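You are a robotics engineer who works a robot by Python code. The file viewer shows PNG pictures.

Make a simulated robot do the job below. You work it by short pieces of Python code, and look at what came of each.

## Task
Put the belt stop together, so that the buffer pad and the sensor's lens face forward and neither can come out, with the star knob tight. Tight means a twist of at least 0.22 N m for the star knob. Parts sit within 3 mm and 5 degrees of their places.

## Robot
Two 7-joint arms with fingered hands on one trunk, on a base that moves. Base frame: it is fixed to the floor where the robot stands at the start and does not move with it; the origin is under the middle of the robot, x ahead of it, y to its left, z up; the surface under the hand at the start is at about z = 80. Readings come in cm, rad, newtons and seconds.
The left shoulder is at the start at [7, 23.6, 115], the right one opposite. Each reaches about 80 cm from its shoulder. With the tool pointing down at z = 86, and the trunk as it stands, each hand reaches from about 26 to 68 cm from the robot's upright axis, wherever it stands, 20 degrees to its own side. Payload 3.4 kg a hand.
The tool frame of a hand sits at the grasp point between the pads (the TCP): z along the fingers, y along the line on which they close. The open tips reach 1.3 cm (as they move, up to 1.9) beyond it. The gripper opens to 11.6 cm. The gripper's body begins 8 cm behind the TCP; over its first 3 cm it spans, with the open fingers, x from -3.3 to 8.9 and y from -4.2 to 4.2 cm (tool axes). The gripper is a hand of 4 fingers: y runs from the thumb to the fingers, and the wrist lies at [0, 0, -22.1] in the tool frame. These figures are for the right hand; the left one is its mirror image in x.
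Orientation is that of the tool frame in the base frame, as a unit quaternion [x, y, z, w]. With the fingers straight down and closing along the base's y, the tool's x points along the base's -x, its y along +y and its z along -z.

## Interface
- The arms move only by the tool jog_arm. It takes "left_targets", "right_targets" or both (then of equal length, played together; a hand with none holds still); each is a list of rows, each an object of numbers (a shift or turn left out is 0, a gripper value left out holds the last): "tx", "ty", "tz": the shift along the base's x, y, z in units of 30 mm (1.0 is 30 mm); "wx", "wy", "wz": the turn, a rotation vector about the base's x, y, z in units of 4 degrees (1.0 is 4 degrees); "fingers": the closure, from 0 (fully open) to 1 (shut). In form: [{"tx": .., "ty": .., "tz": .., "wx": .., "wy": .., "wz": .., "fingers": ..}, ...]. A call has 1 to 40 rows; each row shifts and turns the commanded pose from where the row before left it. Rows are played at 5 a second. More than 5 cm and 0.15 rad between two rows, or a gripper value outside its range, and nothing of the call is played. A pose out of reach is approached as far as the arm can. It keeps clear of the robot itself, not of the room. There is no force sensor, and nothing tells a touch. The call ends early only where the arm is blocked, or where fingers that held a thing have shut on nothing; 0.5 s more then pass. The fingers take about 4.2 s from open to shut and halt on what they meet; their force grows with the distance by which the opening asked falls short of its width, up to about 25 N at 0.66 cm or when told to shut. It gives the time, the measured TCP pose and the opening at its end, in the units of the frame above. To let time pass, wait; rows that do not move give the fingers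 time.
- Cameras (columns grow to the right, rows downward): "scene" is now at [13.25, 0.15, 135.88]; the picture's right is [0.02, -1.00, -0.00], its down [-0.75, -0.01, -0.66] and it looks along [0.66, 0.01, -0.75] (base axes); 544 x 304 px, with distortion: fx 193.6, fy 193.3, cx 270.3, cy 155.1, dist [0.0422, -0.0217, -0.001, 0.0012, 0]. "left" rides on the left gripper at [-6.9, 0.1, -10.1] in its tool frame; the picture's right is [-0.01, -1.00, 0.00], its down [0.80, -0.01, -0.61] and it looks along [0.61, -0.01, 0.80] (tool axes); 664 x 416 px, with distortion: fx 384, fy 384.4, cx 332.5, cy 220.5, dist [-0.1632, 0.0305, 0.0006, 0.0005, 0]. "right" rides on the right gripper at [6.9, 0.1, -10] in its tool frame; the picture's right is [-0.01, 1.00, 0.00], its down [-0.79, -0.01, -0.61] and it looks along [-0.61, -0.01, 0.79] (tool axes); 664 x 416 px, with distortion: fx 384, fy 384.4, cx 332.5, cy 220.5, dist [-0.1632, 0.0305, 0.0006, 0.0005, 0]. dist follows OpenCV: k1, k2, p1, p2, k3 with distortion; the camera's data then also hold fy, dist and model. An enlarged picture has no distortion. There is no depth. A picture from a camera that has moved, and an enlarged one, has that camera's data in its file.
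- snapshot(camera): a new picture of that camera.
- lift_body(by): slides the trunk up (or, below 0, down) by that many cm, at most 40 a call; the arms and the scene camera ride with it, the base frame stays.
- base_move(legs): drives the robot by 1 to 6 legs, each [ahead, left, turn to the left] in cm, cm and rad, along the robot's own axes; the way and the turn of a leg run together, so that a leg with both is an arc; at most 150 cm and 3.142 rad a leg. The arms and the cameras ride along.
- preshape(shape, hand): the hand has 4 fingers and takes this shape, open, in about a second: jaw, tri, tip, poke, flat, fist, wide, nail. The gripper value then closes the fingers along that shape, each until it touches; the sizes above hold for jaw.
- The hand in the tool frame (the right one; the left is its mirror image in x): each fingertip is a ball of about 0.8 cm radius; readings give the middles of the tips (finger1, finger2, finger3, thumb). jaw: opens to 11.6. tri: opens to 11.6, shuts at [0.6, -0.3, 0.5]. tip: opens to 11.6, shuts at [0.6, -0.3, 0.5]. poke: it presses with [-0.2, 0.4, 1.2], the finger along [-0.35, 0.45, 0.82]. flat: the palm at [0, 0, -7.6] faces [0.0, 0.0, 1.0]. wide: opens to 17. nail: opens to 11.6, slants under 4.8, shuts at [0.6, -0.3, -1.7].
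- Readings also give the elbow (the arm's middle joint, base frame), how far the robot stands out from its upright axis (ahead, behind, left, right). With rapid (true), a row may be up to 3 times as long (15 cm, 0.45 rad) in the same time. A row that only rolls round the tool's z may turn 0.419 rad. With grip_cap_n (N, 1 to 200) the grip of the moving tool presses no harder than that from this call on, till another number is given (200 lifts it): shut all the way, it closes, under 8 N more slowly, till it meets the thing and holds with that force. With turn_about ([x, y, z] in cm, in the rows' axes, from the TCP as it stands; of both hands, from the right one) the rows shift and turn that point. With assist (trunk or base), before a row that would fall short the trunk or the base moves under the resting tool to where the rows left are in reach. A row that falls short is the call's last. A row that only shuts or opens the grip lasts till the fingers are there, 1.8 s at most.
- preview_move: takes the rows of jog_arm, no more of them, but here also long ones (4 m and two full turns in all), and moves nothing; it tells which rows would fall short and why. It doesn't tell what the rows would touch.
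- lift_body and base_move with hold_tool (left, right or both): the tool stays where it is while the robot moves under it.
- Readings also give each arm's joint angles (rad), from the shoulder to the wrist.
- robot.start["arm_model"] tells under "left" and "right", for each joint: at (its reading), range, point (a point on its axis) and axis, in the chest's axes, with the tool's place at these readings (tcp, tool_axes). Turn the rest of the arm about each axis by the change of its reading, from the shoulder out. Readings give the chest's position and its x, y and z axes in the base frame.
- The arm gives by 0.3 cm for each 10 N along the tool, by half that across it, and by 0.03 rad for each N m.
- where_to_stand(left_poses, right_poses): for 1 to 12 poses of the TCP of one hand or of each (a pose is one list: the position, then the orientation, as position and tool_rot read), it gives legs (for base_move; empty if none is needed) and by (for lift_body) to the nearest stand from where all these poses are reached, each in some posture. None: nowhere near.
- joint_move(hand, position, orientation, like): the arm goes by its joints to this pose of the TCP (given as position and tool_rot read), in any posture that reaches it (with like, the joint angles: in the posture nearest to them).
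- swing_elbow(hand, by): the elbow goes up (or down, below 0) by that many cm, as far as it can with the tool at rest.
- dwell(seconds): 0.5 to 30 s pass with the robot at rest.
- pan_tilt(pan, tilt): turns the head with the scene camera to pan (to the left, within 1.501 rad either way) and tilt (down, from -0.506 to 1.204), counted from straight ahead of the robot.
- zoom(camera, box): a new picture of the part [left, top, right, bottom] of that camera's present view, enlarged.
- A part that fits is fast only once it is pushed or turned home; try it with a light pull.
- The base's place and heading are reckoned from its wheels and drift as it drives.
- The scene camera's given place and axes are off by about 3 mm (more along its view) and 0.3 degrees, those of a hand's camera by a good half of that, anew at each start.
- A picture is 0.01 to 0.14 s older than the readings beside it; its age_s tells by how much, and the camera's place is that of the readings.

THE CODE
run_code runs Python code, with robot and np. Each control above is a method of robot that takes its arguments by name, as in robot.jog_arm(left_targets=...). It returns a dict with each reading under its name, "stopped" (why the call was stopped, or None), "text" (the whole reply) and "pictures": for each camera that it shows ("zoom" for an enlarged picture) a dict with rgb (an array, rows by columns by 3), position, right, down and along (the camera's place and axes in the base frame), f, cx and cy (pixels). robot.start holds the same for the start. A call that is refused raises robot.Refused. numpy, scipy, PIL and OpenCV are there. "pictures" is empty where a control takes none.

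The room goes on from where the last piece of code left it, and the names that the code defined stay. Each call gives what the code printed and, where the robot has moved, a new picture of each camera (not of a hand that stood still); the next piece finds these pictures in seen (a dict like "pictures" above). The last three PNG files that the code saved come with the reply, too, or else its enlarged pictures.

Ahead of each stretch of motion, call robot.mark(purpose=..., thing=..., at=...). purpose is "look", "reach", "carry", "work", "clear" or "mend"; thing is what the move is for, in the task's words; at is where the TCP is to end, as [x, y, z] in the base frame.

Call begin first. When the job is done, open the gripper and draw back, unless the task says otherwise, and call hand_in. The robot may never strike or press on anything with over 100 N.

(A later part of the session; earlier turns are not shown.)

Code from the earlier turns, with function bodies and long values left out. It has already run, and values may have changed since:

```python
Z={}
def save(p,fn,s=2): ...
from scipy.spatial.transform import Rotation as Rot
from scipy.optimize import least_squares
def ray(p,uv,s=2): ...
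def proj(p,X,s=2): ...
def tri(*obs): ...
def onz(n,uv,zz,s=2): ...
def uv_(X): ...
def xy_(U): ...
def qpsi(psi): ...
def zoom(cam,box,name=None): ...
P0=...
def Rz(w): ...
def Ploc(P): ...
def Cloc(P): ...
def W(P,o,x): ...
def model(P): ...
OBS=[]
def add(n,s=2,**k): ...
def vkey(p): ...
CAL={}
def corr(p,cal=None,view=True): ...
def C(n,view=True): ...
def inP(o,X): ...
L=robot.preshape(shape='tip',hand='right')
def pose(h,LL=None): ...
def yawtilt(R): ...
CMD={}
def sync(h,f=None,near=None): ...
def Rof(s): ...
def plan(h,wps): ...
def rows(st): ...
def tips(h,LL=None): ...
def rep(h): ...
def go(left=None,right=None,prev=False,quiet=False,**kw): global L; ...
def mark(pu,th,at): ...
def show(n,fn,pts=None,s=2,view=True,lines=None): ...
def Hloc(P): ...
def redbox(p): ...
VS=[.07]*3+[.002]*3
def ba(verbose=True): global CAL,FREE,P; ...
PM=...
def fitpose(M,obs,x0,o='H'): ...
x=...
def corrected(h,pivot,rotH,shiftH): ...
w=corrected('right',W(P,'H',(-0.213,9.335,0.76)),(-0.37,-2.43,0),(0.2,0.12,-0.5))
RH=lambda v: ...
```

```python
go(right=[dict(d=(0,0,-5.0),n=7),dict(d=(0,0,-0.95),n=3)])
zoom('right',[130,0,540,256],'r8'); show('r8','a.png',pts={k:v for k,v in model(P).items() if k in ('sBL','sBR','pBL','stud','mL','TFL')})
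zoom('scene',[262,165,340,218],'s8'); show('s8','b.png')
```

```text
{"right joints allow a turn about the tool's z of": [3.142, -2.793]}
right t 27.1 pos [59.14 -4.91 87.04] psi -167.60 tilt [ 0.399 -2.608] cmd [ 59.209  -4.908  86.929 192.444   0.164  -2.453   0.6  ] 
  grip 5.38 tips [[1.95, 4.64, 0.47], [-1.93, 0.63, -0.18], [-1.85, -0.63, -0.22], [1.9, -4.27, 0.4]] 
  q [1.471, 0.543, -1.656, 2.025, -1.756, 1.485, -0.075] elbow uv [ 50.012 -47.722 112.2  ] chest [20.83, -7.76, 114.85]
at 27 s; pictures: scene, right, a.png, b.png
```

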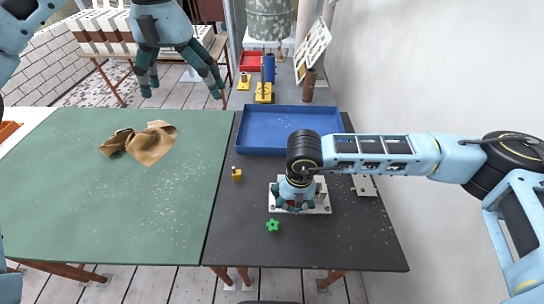

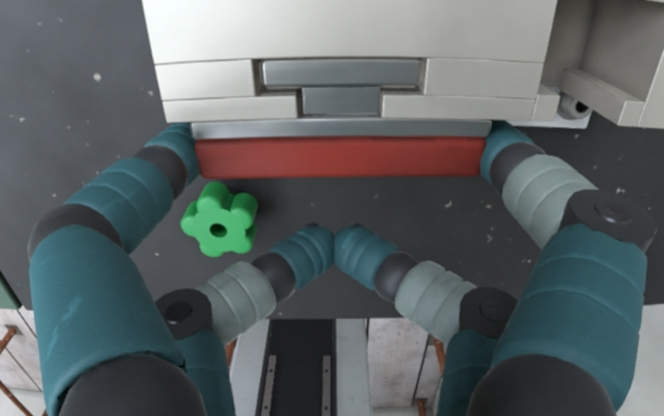

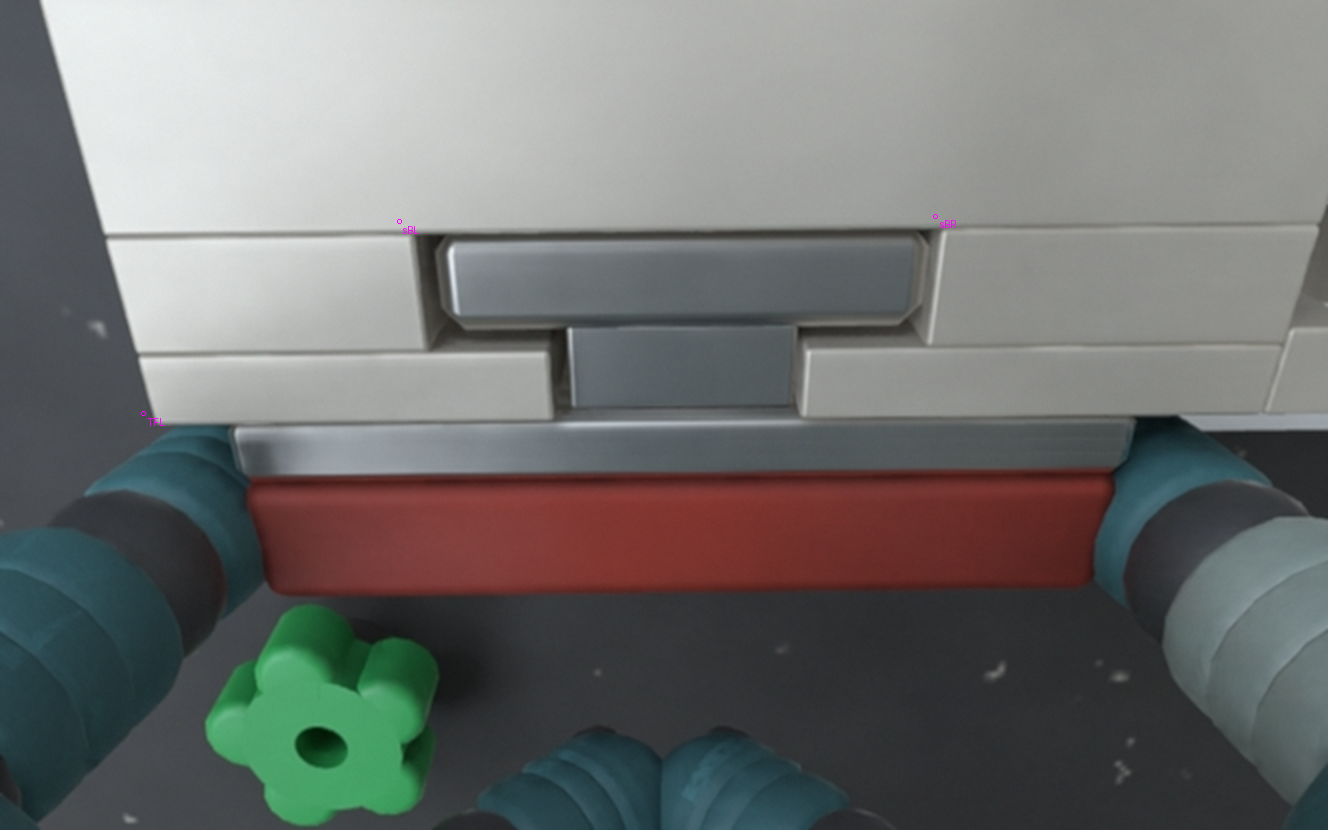

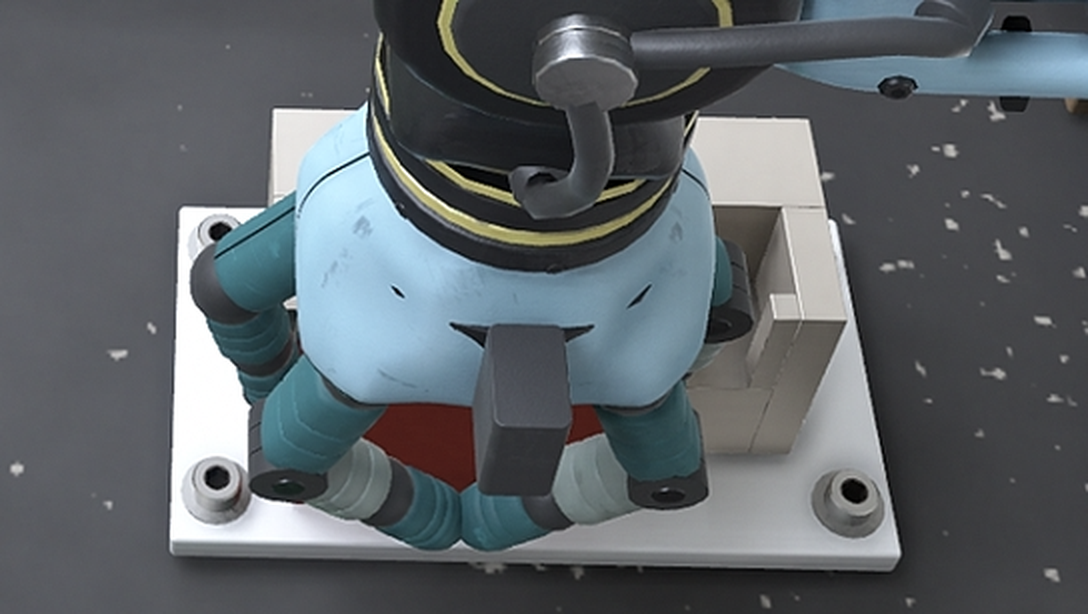

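```python
add('r8',sBL=(415,235),sBR=(943,228),sFL=(427,350),sFR=(928,345),TFL=(156,425),lipLT=(555,421),lipRT=(799,418),lipLi=(550,349),lipRi=(804,346),knob=(321,747))
zoom('right',[160,165,280,270],'r8k'); show('r8k','a.png')
zoom('scene',[255,212,291,238],'s8k'); show('s8k','b.png')
for n,pts in (('s1_cover',[(461,68),(501,68),(487,153),(530,153),(476,181),(519,181)]),('s_cover',[(425,76),(468,71),(470,152),(513,147),(460,193),(503,187)])):
    b=[inP('C',onz(C(n),uv,P['Cz'])) for uv in pts[4:]]; print('base',b)
    for h in (1.2,1.4,1.6): print(h,[inP('C',onz(C(n),uv,P['Cz']+h)) for uv in pts[:4]])
for h in (.4,.5,.6): print('thick',h,inP('C',onz(C('s_cover'),(537,529),P['Cz']-h)))
for uv in [(342,216),(352,238),(402,423),(414,450),(641,221),(650,243),(723,430),(733,456)]: print('strip',inP('C',onz(C('s1_cover'),uv,P['Cz']-.5)))
print('tray',inP('C',onz(C('s1_cover'),(320,50),80.05)))
```

```text
base [array([ 2.554, 10.688,  0.   ]), array([ 3.707, 10.717,  0.   ])]
1.2 [array([ 2.528, 13.628,  1.2  ]), array([ 3.617, 13.656,  1.2  ]), array([ 2.45 , 10.706,  1.2  ]), array([ 3.587, 10.734,  1.2  ])]
1.4 [array([ 2.419, 13.46 ,  1.4  ]), array([ 3.504, 13.487,  1.4  ]), array([ 2.341, 10.548,  1.4  ]), array([ 3.474, 10.577,  1.4  ])]
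1.6 [array([ 2.31 , 13.292,  1.6  ]), array([ 3.39 , 13.319,  1.6  ]), array([ 2.231, 10.391,  1.6  ]), array([ 3.361, 10.419,  1.6  ])]
base [array([ 2.516, 10.701,  0.   ]), array([ 3.627, 10.716,  0.   ])]
1.2 [array([ 2.565, 13.742,  1.2  ]), array([ 3.677, 13.728,  1.2  ]), array([ 2.503, 10.768,  1.2  ]), array([ 3.589, 10.751,  1.2  ])]
1.4 [array([ 2.422, 13.505,  1.4  ]), array([ 3.529, 13.491,  1.4  ]), array([ 2.36 , 10.542,  1.4  ]), array([ 3.442, 10.524,  1.4  ])]
1.6 [array([ 2.278, 13.267,  1.6  ]), array([ 3.381, 13.253,  1.6  ]), array([ 2.216, 10.315,  1.6  ]), array([ 3.295, 10.298,  1.6  ])]
thick 0.4 [-0.034 -0.125 -0.4  ]
thick 0.5 [ 0.031 -0.034 -0.5  ]
thick 0.6 [ 0.096  0.056 -0.6  ]
strip [-1.076  9.804 -0.5  ]
strip [-0.977  9.083 -0.5  ]
strip [-1.059  3.378 -0.5  ]
strip [-0.953  2.601 -0.5  ]
strip [ 6.873  9.837 -0.5  ]
strip [ 6.889  9.117 -0.5  ]
strip [ 6.929  3.375 -0.5  ]
strip [ 6.93   2.627 -0.5  ]
tray [ 0.132 16.489 -1.515]
at 27 s; pictures: a.png, b.png
```

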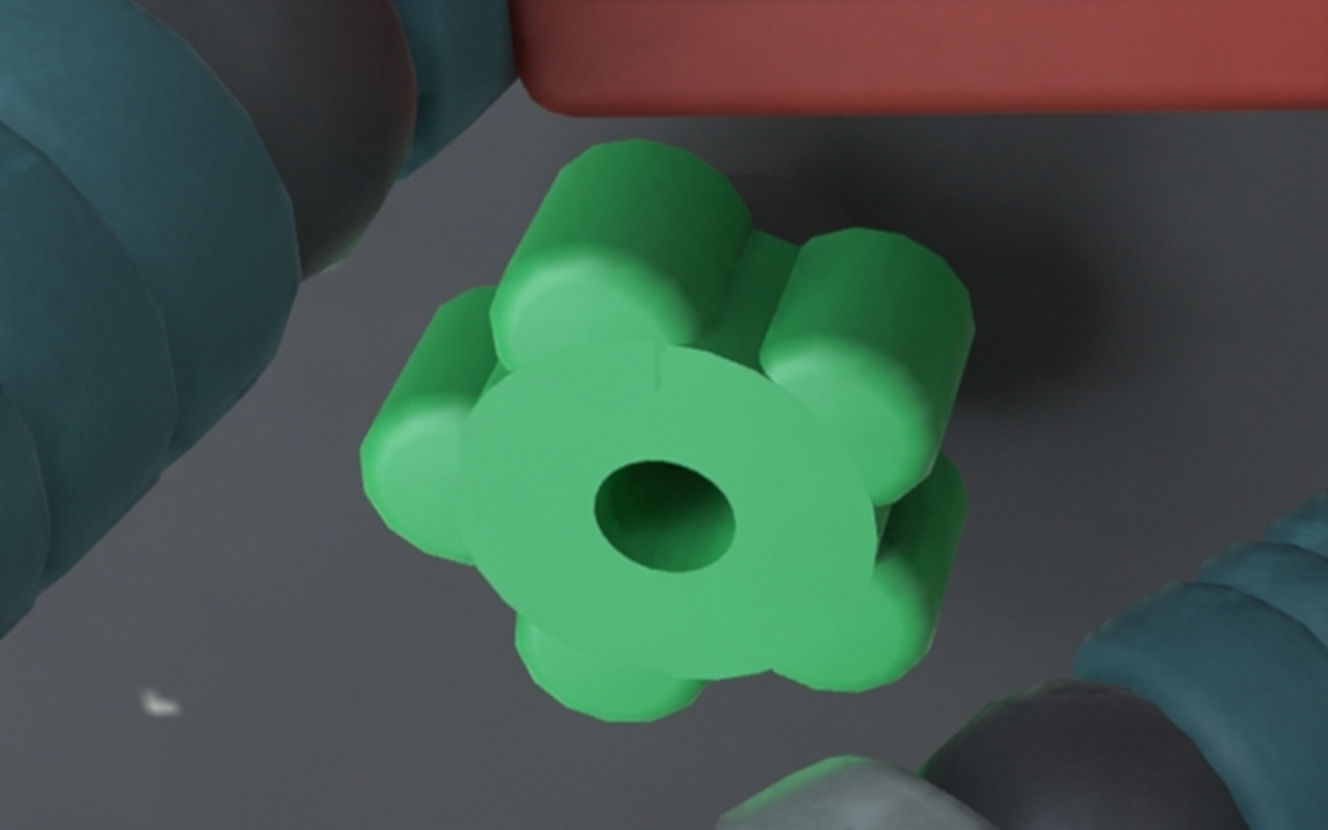

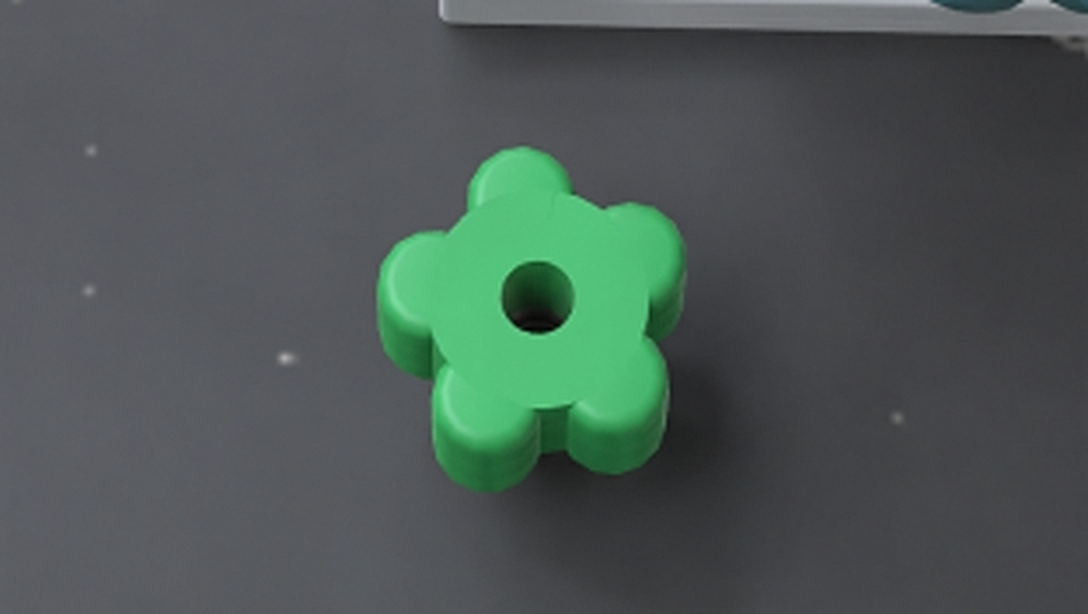

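```python
add('r8k',knob=(665,516)); add('s8k',knob=(538,297)); add('s8',TBL=(273,109),TBR=(807,118),TFR=(846,321),BFR=(791,453),boltFL=(215,477),boltFR=(854,491))
ba(False); print({k:FREE[k] for k in('plug','senTFL','senTFR','senTBR','knob')})
mark('clear','buffer pad',CMD['right'][:3]+[0,0,6])
go(right=[dict(f=0.2)],quiet=True); print(L['right_fingertips'])
ft=np.array(L['right_fingertips'])
if not(ft[0,1]>5.2 and ft[3,1]<-5.0):
    go(right=[dict(n=2)],quiet=True); ft=np.array(L['right_fingertips']); print(ft)
psiS=20.7
lt=np.r_[(FREE['plug']-qpsi(psiS).apply([-1.9,0,0]))[:2],89.5]
psiC=270+np.degrees(P['Cw']); rt=W(P,'C',(P['CD']/2,9.1,6.0)); print(lt,rt,psiC)
c=CMD['right'][:3]; h=rt-c; h[2]=0
def at(k,z): return np.r_[(c+k*h)[:2],z]
wr=[dict(p=at(0,91.5),v=2.3),dict(p=at(0.08,94),tilt=(0,0),n=2),dict(p=at(0.65,94),f=0.27),dict(p=at(0.92,91),f=0.3,psi=psiC),dict(p=rt,f=0.33,v=2)]
wl=[dict(p=lt+[0,0,4],psi=psiS,tilt=(0,0),f=0.6,n=13),dict(p=lt,f=0.72,n=3)]
if ft[0,1]>5.2 and ft[3,1]<-5.0 and go(left=wl,right=wr,prev=True):
    mark('reach','sensor',lt); go(left=wl,right=wr)
    zoom('left',[230,0,440,150],'l9'); show('l9','a.png',pts={k:FREE[k] for k in('plug','senTFL','senTFR','senTBR')})
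    zoom('scene',[262,165,340,218],'s9'); show('s9','b.png')
    zoom('right',[130,0,540,300],'r9'); show('r9','c.png',pts={k:v for k,v in model(P).items() if 'cov' in k})
```

```text
rms 0.6769626443689818 [('s_house', 'TFL', array([1.1, 2.9])), ('r_house2', 'boltFR', array([ 2.8, -0.7])), ('r5c', 'pFR', array([2.6, 0.7]))]
{'plug': array([67.534, 15.898, 86.204]), 'senTFL': array([66.186, 16.261, 83.329]), 'senTFR': array([67.254, 13.386, 83.384]), 'senTBR': array([69.38 , 14.24 , 83.362]), 'knob': array([53.79 , -0.523, 82.661])}
{"right joints allow a turn about the tool's z of": [3.142, -2.793]}
[[1.81, 5.52, 0.46], [-1.94, 5.33, 0.49], [-1.94, -5.34, 0.53], [1.84, -5.42, 0.49]]
[65.757 15.226 89.5  ] [ 79.175 -25.258  87.506] 192.3604504394956
16 rows every row is in reach
left fingertips at the last pose, as now bent (base frame): [[65.2, 22.0, 89.0], [61.6, 20.7, 89.0], [66.3, 8.3, 89.0], [69.9, 9.7, 89.0]]
right fingertips at the last pose, as now bent (base frame): [[82.2, -30.3, 87.1], [78.4, -30.9, 87.0], [76.1, -20.4, 87.0], [79.7, -19.7, 87.0]]
{"left joints allow a turn about the tool's z of": [2.443, -3.316], "right joints allow a turn about the tool's z of": [4.014, -1.92]}
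left t 33.0 pos [65.85 15.19 89.62] psi 20.62 tilt [-0.021  0.113] cmd [65.757 15.226 89.5   20.7    0.     0.     0.72 ] 
  grip 3.32 tips [[-1.95, 2.33, 0.48], [1.95, 2.44, 0.38], [1.96, -2.43, 0.48], [-1.96, -2.48, 0.53]] 
  q [1.651, 0.609, -1.77, 1.648, -1.517, 1.414, -0.401] elbow uv [ 49.364  24.271 116.3  ] chest [20.89, -8.0, 114.91]
right t 33.0 pos [ 79.16 -25.16  87.58] psi -167.60 tilt [-0.102 -0.126] cmd [ 79.175 -25.258  87.506 192.36    0.      0.      0.33 ] 
  grip 7.77 tips [[1.9, 4.68, 0.57], [-1.97, 4.72, 0.44], [-1.97, -4.74, 0.54], [1.86, -4.65, 0.52]] 
  q [1.445, 0.904, -1.55, 1.468, -1.644, 1.484, -1.0] elbow uv [ 44.057 -55.862 112.49 ] chest [20.89, -8.0, 114.91]
at 33 s; pictures: scene, right, left, a.png, b.png, c.png
```

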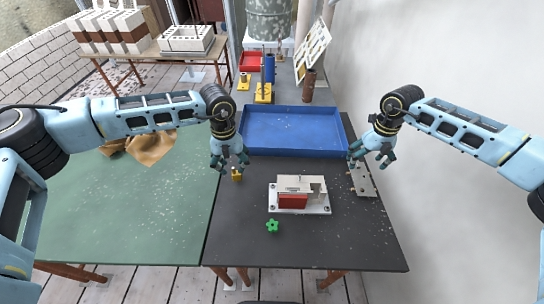

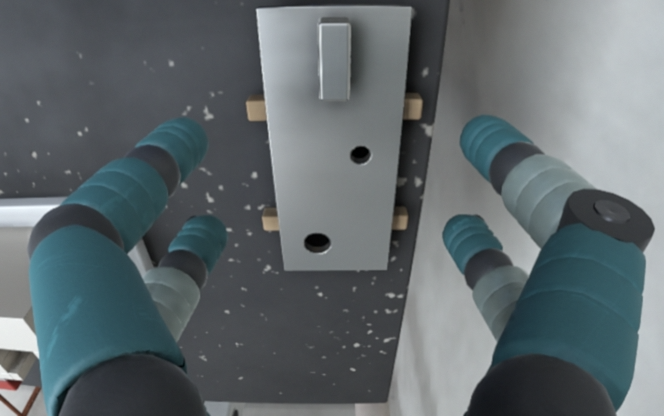

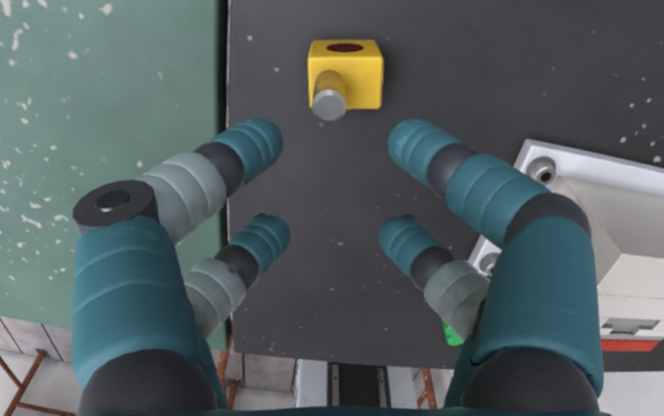

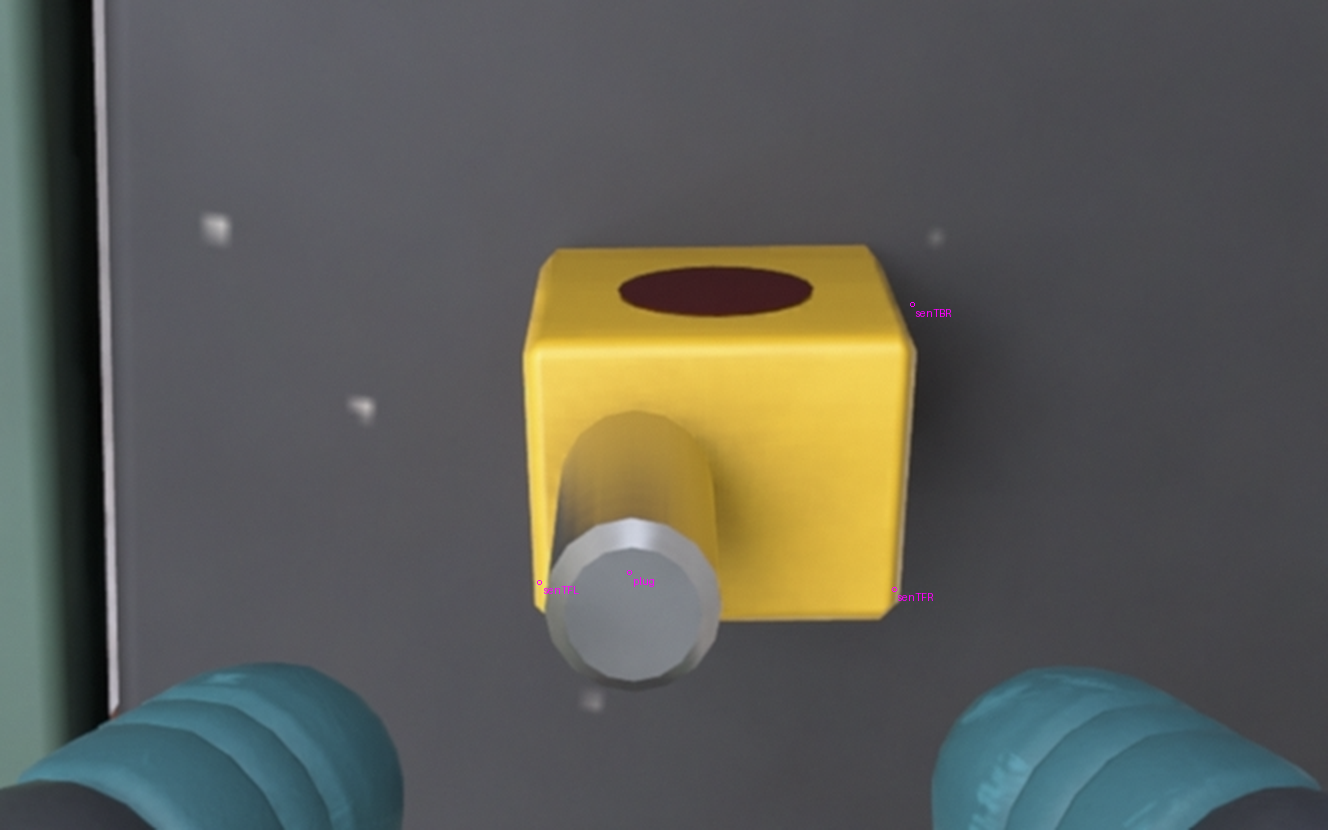

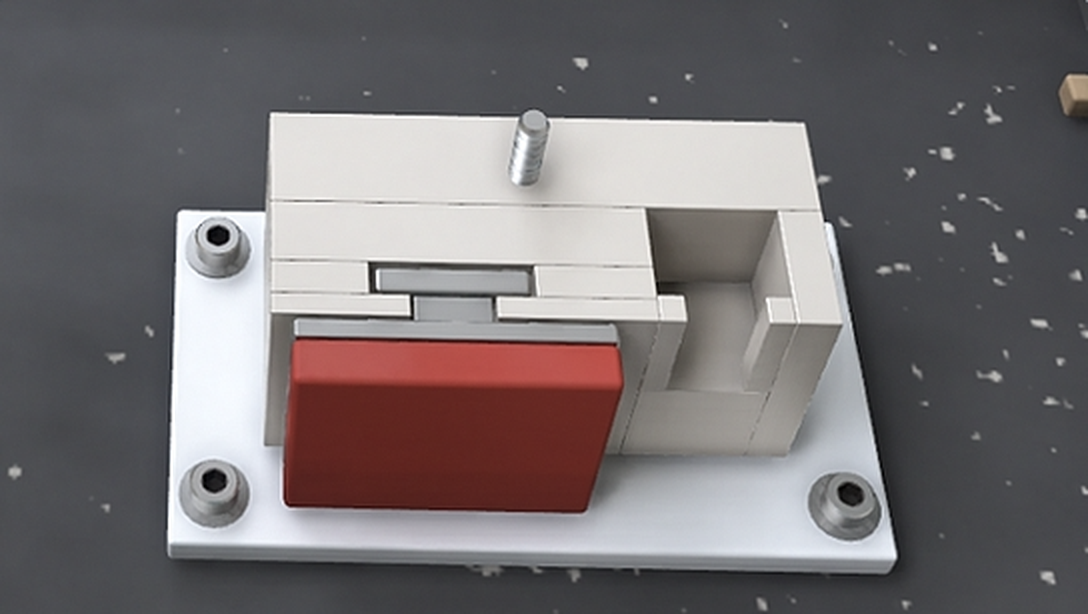

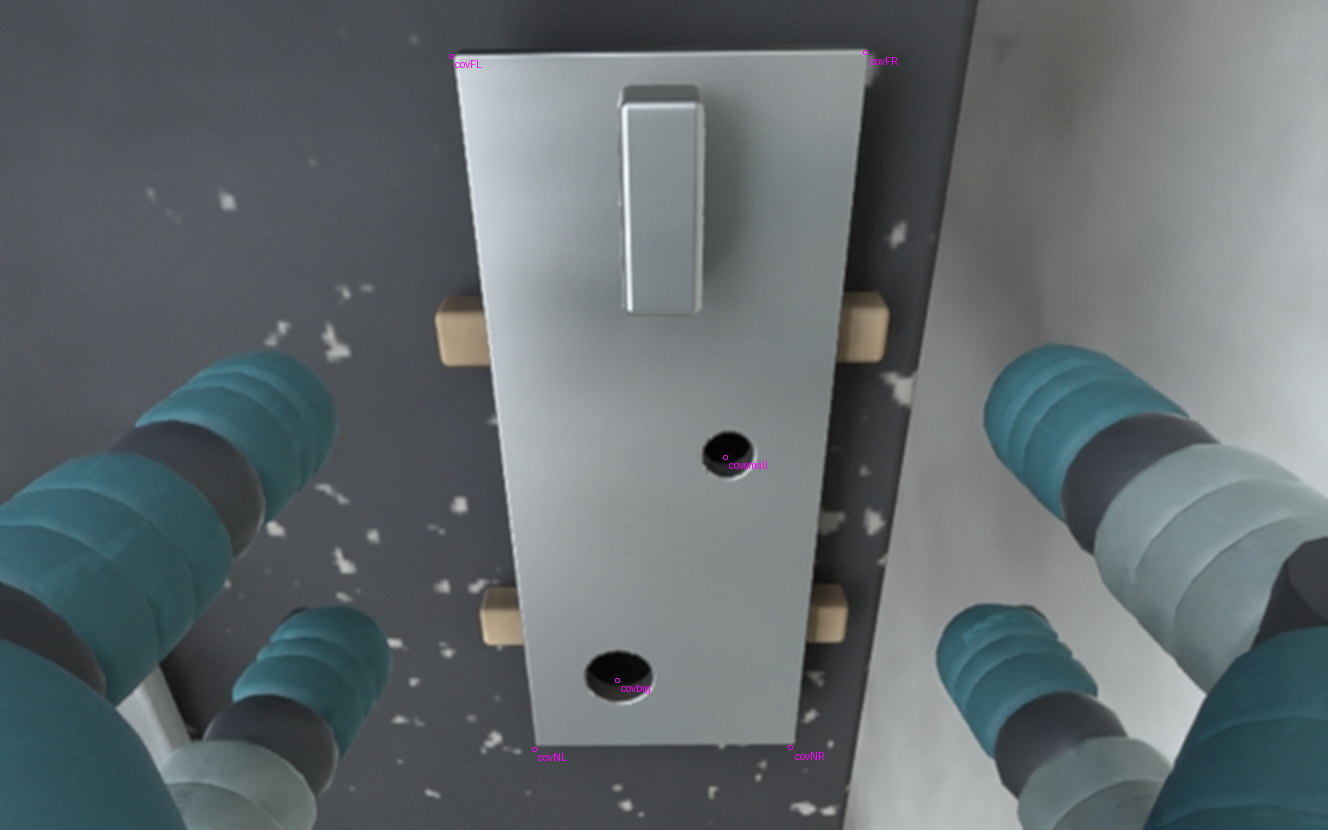

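```python
print(L['stands out'])
add('r9',covFL=(454,55),covFR=(868,49),covNL=(537,746),covNR=(794,744),covbig=(620,677),covsmall=(728,455))
add('s9',TBL=(270,112),TBR=(805,123),TFR=(841,325),TFL=(272,312),BFR=(786,457),boltFL=(213,481),boltFR=(851,495),boltBL=(217,235),stud=(533,121),pBL=(645,208),pBR=(777,210))
zoom('left',[440,120,664,370],'l9h'); show('l9h','a.png')
zoom('scene',[205,150,265,190],'s9s'); show('s9s','b.png',pts=tips('left'))
def ballout(n,X,r=0.8,view=True):
    q=corr(Z[n],view=view); d=X-q['position']; D=np.linalg.norm(d); d/=D; a=np.cross(d,[0,0,1.]); a/=np.linalg.norm(a); b=np.cross(d,a)
    t=np.linspace(0,2*np.pi,40)[:,None]; return X-d*r*r/D+r*np.sqrt(1-r*r/D/D)*(np.cos(t)*a+np.sin(t)*b)
zoom('left',[200,100,470,290],'l9f'); show('l9f','c.png',lines=[ballout('l9f',X,view=False) for X in tips('left')],view=False)
```

```text
[63.0, 26.3, 43.8, 49.8]
at 33 s; pictures: a.png, b.png, c.png
```

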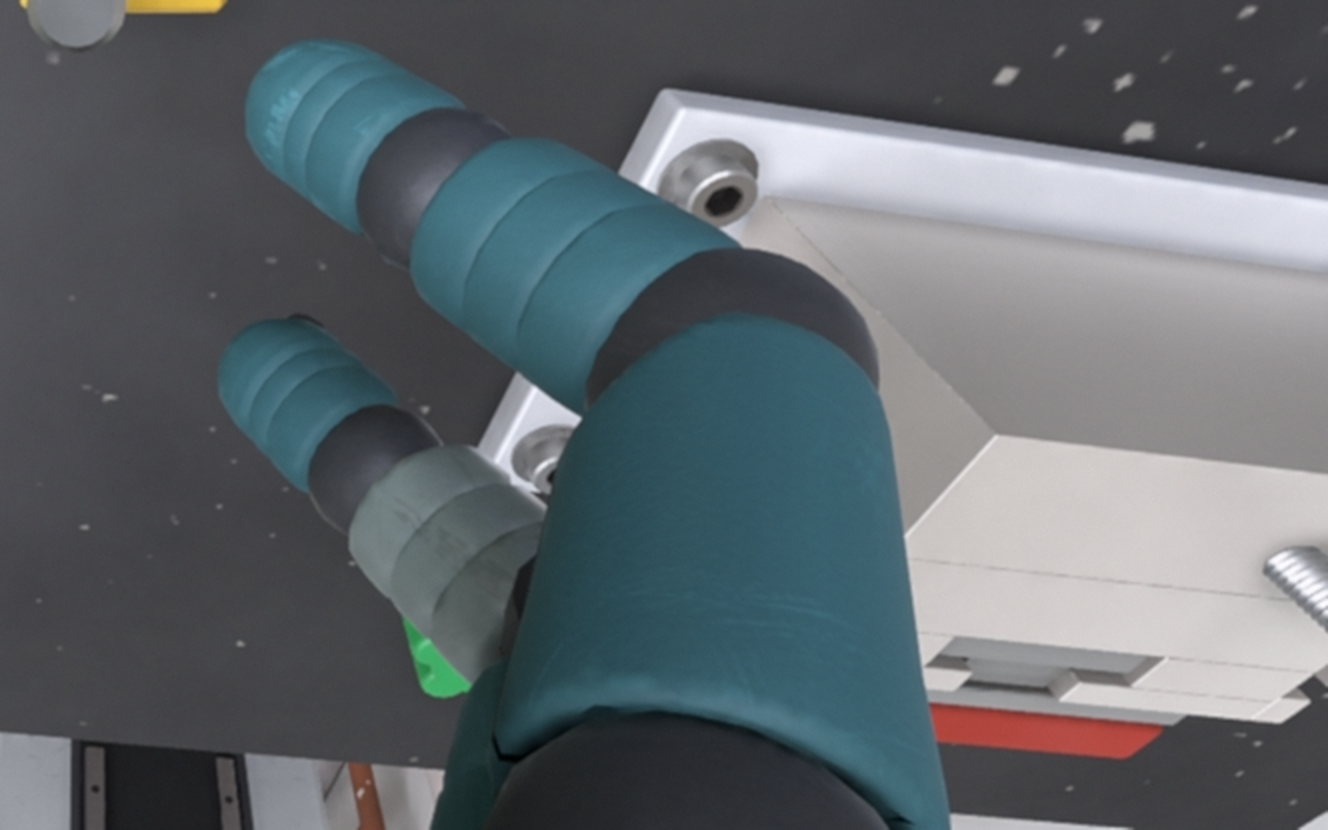

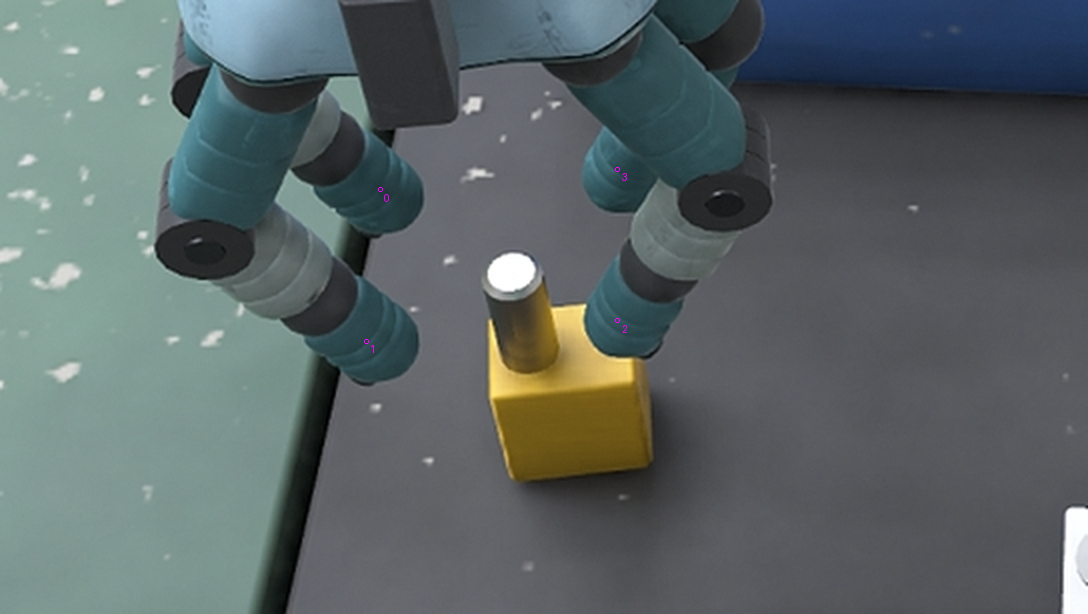

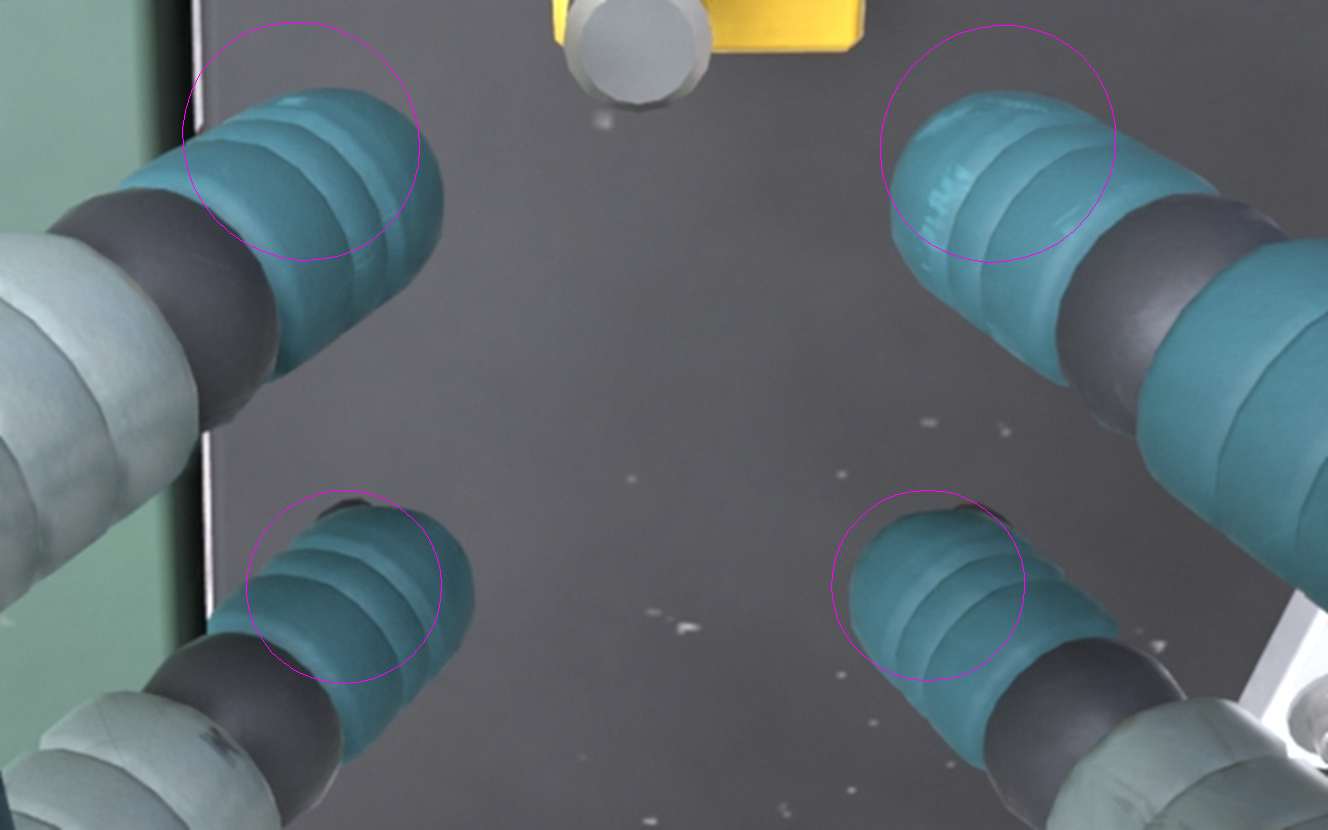

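```python
for n in ('l1_house','l9','r2_pad','r5b','r8','r9'):
    h=Z[n]['cam']; p,R=pose(h,Z[n]['L']); print(n,R.inv().apply(Z[n]['position']-p),R.inv().apply(Z[n]['along']),R.inv().apply(Z[n]['right']))
add('l9',plug=(633,614),spE=(217,228),spF=(363,408),spG=(936,237),spH=(593,701))
add('s9s',plug=(512,272),spE=(376,408),spF=(429,461),spG=(672,380),spH=(528,566),tA=(384,196),tB=(621,174),tC=(378,343),tD=(625,318))
add('s1_sensor',spE=(252,361),spF=(328,437),spG=(677,321),spH=(470,588))
add('l9f',tA=(328,204),tB=(1006,208),tC=(379,600),tD=(944,604))
add('l9h',boltBL=(724,201),TBL=(996,434),sBL=(953,636),sBR=(1168,658),lipLi=(971,671),lipRi=(1080,683))
ba()
print({k:FREE[k] for k in('plug','tA','tB','tC','tD','spE','spF','spG','spH','senTFR')}); print(tips('left'))
print('plug-mid',qpsi(psiS).inv().apply(FREE['plug']-(FREE['tA']+FREE['tB'])/2))
```

```text
l1_house [-6.928  0.015 -9.978] [ 0.607 -0.009  0.795] [-0.011 -1.    -0.002]
l9 [-6.661 -0.074 -9.863] [ 0.608 -0.006  0.794] [-0.01  -1.     0.001]
r2_pad [  6.886  -0.023 -10.177] [-0.61  -0.004  0.793] [-0.008  1.    -0.001]
r5b [  6.849   0.05  -10.072] [-0.606 -0.007  0.795] [-0.01   1.     0.001]
r8 [  6.825   0.199 -10.137] [-0.606 -0.005  0.795] [-0.009  1.    -0.001]
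r9 [  6.879   0.159 -10.067] [-0.608 -0.006  0.794] [-0.009  1.     0.001]
rms 0.6421788864791051 [('s_house', 'TFL', array([0.9, 2.9])), ('r_house2', 'boltFR', array([ 2.8, -0.8])), ('r5c', 'TFR', array([-2.6, -0.2]))]
{'Hx': 64.212, 'Hy': -13.736, 'Hz': 87.946, 'Hw': 0.218, 'HD': 5.976, 'HL': 13.937, 'HH': 6.887, 'lip': 0.605, 'sl': 1.5, 'pd': 3.245, 'p0': 1.124, 'p1': 4.448, 'w0': 1.765, 'w1': 3.794, 'sc': 9.461, 'sn': 1.064, 'sw': 2.074, 'sa': 4.179, 'sb': 7.466, 'sh': 2.403, 'ph': 3.465, 'Px': 76.888, 'Py': -6.97, 'Pz': 86.726, 'Pw': 0.476, 'nw': 0.967, 'nd': 0.679, 'Cx': 69.654, 'Cy': -24.323, 'Cz': 81.478, 'Cw': -1.354, 'CD': 5.964, 'CL': 13.986, 'ba': 1.999, 'bb': 2.104, 'ca': 4.173, 'cb': 7.516, 'plip': 0.714}
scene [-0.029 -0.004 -0.359] [ 2.013 -1.62  -1.902]
left [-0.001 -0.016 -0.332] [-3.192 -3.471 -1.307]
right [-0.056 -0.12   0.218] [-1.843  0.484 -0.639]
odo [ 0.326 -0.242  0.003] []
('left', array([ 69.96,  21.25, 126.12])) [-0.087 -0.025 -0.011] [ 0.887  1.602 -1.733]
('left', array([72.13, 17.47, 99.47])) [0.105 0.042 0.027] [0.208 0.078 1.286]
('right', array([ 47.05, -21.56, 118.62])) [ 0.017 -0.009  0.022] [-0.867 -0.223 -0.348]
('right', array([65.38, -3.71, 97.48])) [0.043 0.057 0.013] [ 0.057  1.019 -0.001]
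('right', array([ 65.92,  -3.6 , 104.99])) [ 0.024 -0.034 -0.019] [ 0.514 -0.592  0.104]
('right', array([ 71.24, -18.78, 118.6 ])) [-0.026  0.     0.017] [0.343 0.68  0.124]
('right', array([ 80.75,  -4.96, 101.52])) [-0.067 -0.038 -0.1  ] [-1.096 -0.159  1.807]
('right', array([ 85.89, -23.82,  97.66])) [-0.002  0.006  0.027] [-0.105  0.514 -1.216]
('scene', array([ 13.25,   0.15, 135.88])) [-0.015  0.007 -0.013] [ 0.291 -0.082  0.335]
('scene', array([ 33.35,  -4.89, 135.79])) [ 0.01  -0.    -0.001] [ 0.372 -0.129 -0.793]
('scene', array([ 33.4 ,  -4.88, 135.91])) [-0.008 -0.001  0.03 ] [ 0.029 -0.226  0.345]
('scene', array([ 33.41,  -4.89, 135.88])) [-0.014  0.002  0.017] [-0.064  0.116  0.   ]
('scene', array([ 33.42,  -4.98, 135.94])) [ 0.014 -0.    -0.026] [-0.331 -0.269  0.133]
('scene', array([ 33.53,  -4.92, 135.87])) [ 0.009 -0.004 -0.001] [-0.235  0.216  0.362]
{'plug': array([67.492, 15.882, 86.243]), 'tA': array([66.686, 17.905, 89.182]), 'tB': array([68.414, 13.384, 89.171]), 'tC': array([63.223, 16.583, 89.172]), 'tD': array([64.95, 12.08, 89.18]), 'spE': array([67.296, 20.057, 80.105]), 'spF': array([66.227, 18.334, 80.105]), 'spG': array([69.665, 13.749, 80.081]), 'spH': array([64.173, 15.167, 80.093]), 'senTFR': array([67.229, 13.39 , 83.397])}
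[[66.854 18.057 89.137]
 [63.165 16.787 89.245]
 [64.87  12.225 89.143]
 [68.557 13.559 89.085]]
plug-mid [-0.03   0.243  2.933]
at 33 s; pictures: none, as the robot has not moved
```

```python
d=qpsi(psiS).apply([-0.03,0.24,4.25])
mark('reach','sensor',CMD['left'][:3]+d)
go(left=[dict(d=d*[1,1,0.55],n=2,f=0.76),dict(d=d*[0,0,0.45],n=2,f=0.8)])
zoom('left',[230,20,440,200],'l10'); show('l10','a.png',pts={k:FREE[k] for k in('plug','spE','spF','spG','spH')})
zoom('scene',[205,150,265,190],'s10'); show('s10','b.png')
```

```text
{"left joints allow a turn about the tool's z of": [2.443, -3.316]}
left t 34.3 pos [65.86 15.46 85.13] psi 20.62 tilt [0.072 0.246] cmd [65.7   15.461 85.25  20.7    0.     0.     0.8  ] 
  grip 2.4 tips [[-1.9, 1.91, 0.35], [1.89, 1.96, 0.46], [1.92, -1.91, 0.35], [-1.92, -1.9, 0.35]] 
  q [1.576, 0.599, -1.806, 1.623, -1.578, 1.339, -0.405] elbow uv [ 49.738  24.566 114.56 ] chest [20.91, -8.01, 114.91]
at 34 s; pictures: scene, left, a.png, b.png
```

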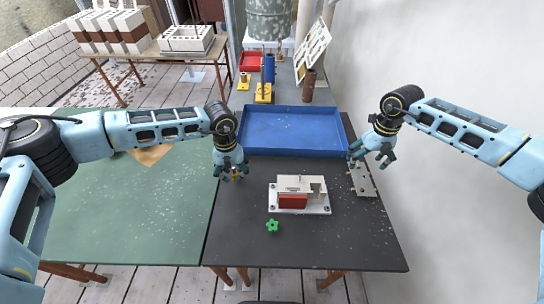

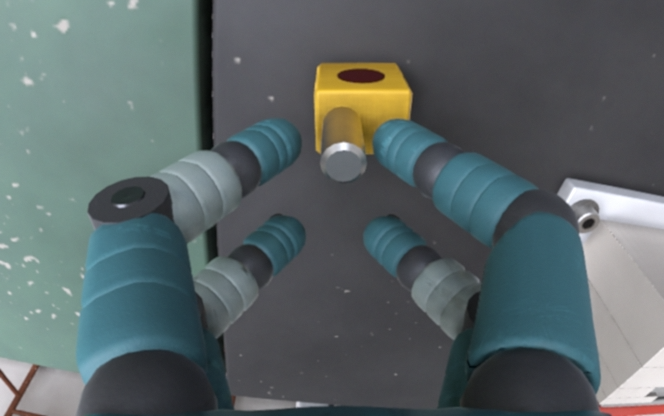

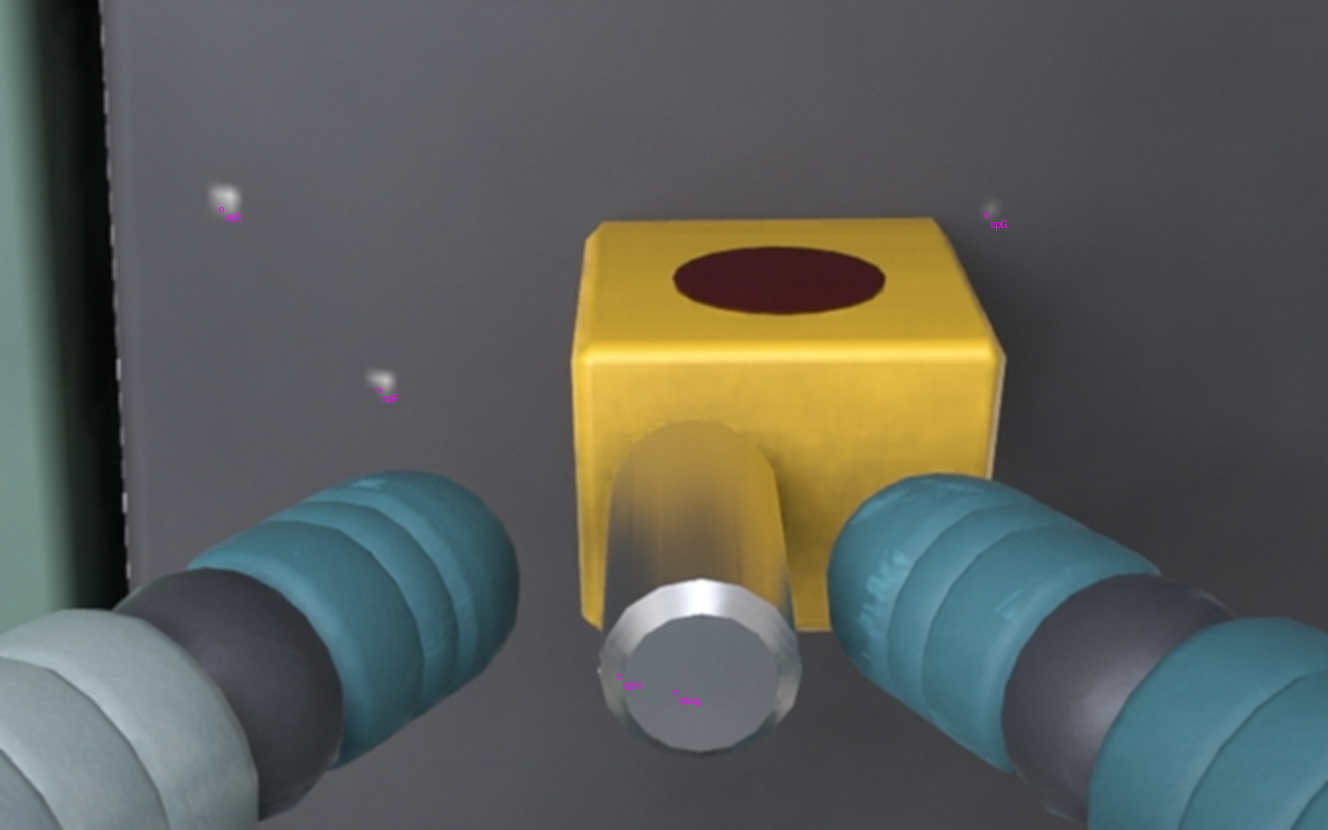

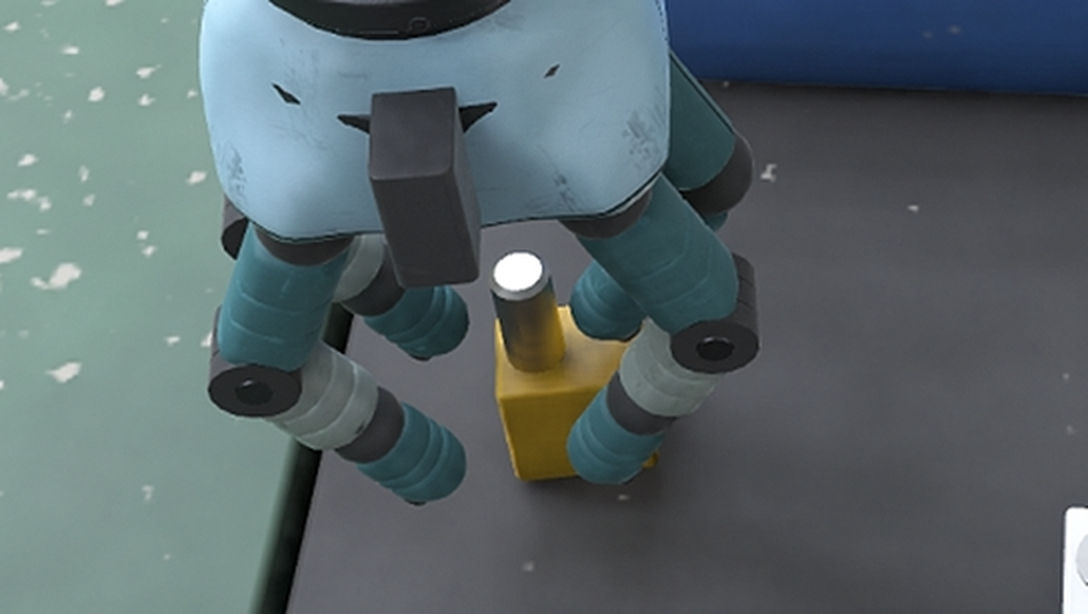

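```python
go(left=[dict(d=qpsi(psiS).apply([0,-0.13,0])),dict(f=1.0),dict(n=2)],grip_cap_n=12)
zoom('left',[230,20,440,200],'l11'); show('l11','a.png')
mark('carry','sensor',W(P,'H',(3.9,2.1,1.7)))
go(left=[dict(d=(0,0,2),n=2)])
zoom('left',[230,20,440,200],'l12'); show('l12','b.png')
zoom('scene',[205,150,265,190],'s12'); show('s12','c.png')
```

```text
{"left joints allow a turn about the tool's z of": [2.443, -3.316]}
left t 36.7 pos [65.83 15.25 85.22] psi 20.62 tilt [0.072 0.246] cmd [65.746 15.34  85.25  20.7    0.     0.     1.   ] 
  grip 0.64 tips [[-1.84, 1.22, 0.38], [1.87, 0.5, 0.43], [1.82, -0.5, 0.35], [-1.81, -1.06, 0.36]] 
  q [1.576, 0.595, -1.806, 1.621, -1.58, 1.339, -0.401] elbow uv [ 49.299  24.255 114.38 ] chest [20.9, -8.01, 114.91]
{"left joints allow a turn about the tool's z of": [2.443, -3.316]}
left t 37.6 pos [65.81 15.21 87.2 ] psi 20.62 tilt [-0.021  0.113] cmd [65.746 15.34  87.25  20.7    0.     0.     1.   ] 
  grip 0.64 tips [[-1.84, 1.22, 0.38], [1.87, 0.5, 0.43], [1.82, -0.5, 0.35], [-1.81, -1.06, 0.36]] 
  q [1.606, 0.606, -1.785, 1.637, -1.555, 1.374, -0.401] elbow uv [ 49.695  24.33  115.29 ] chest [20.9, -8.01, 114.91]
at 38 s; pictures: scene, left, a.png, b.png, c.png
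```

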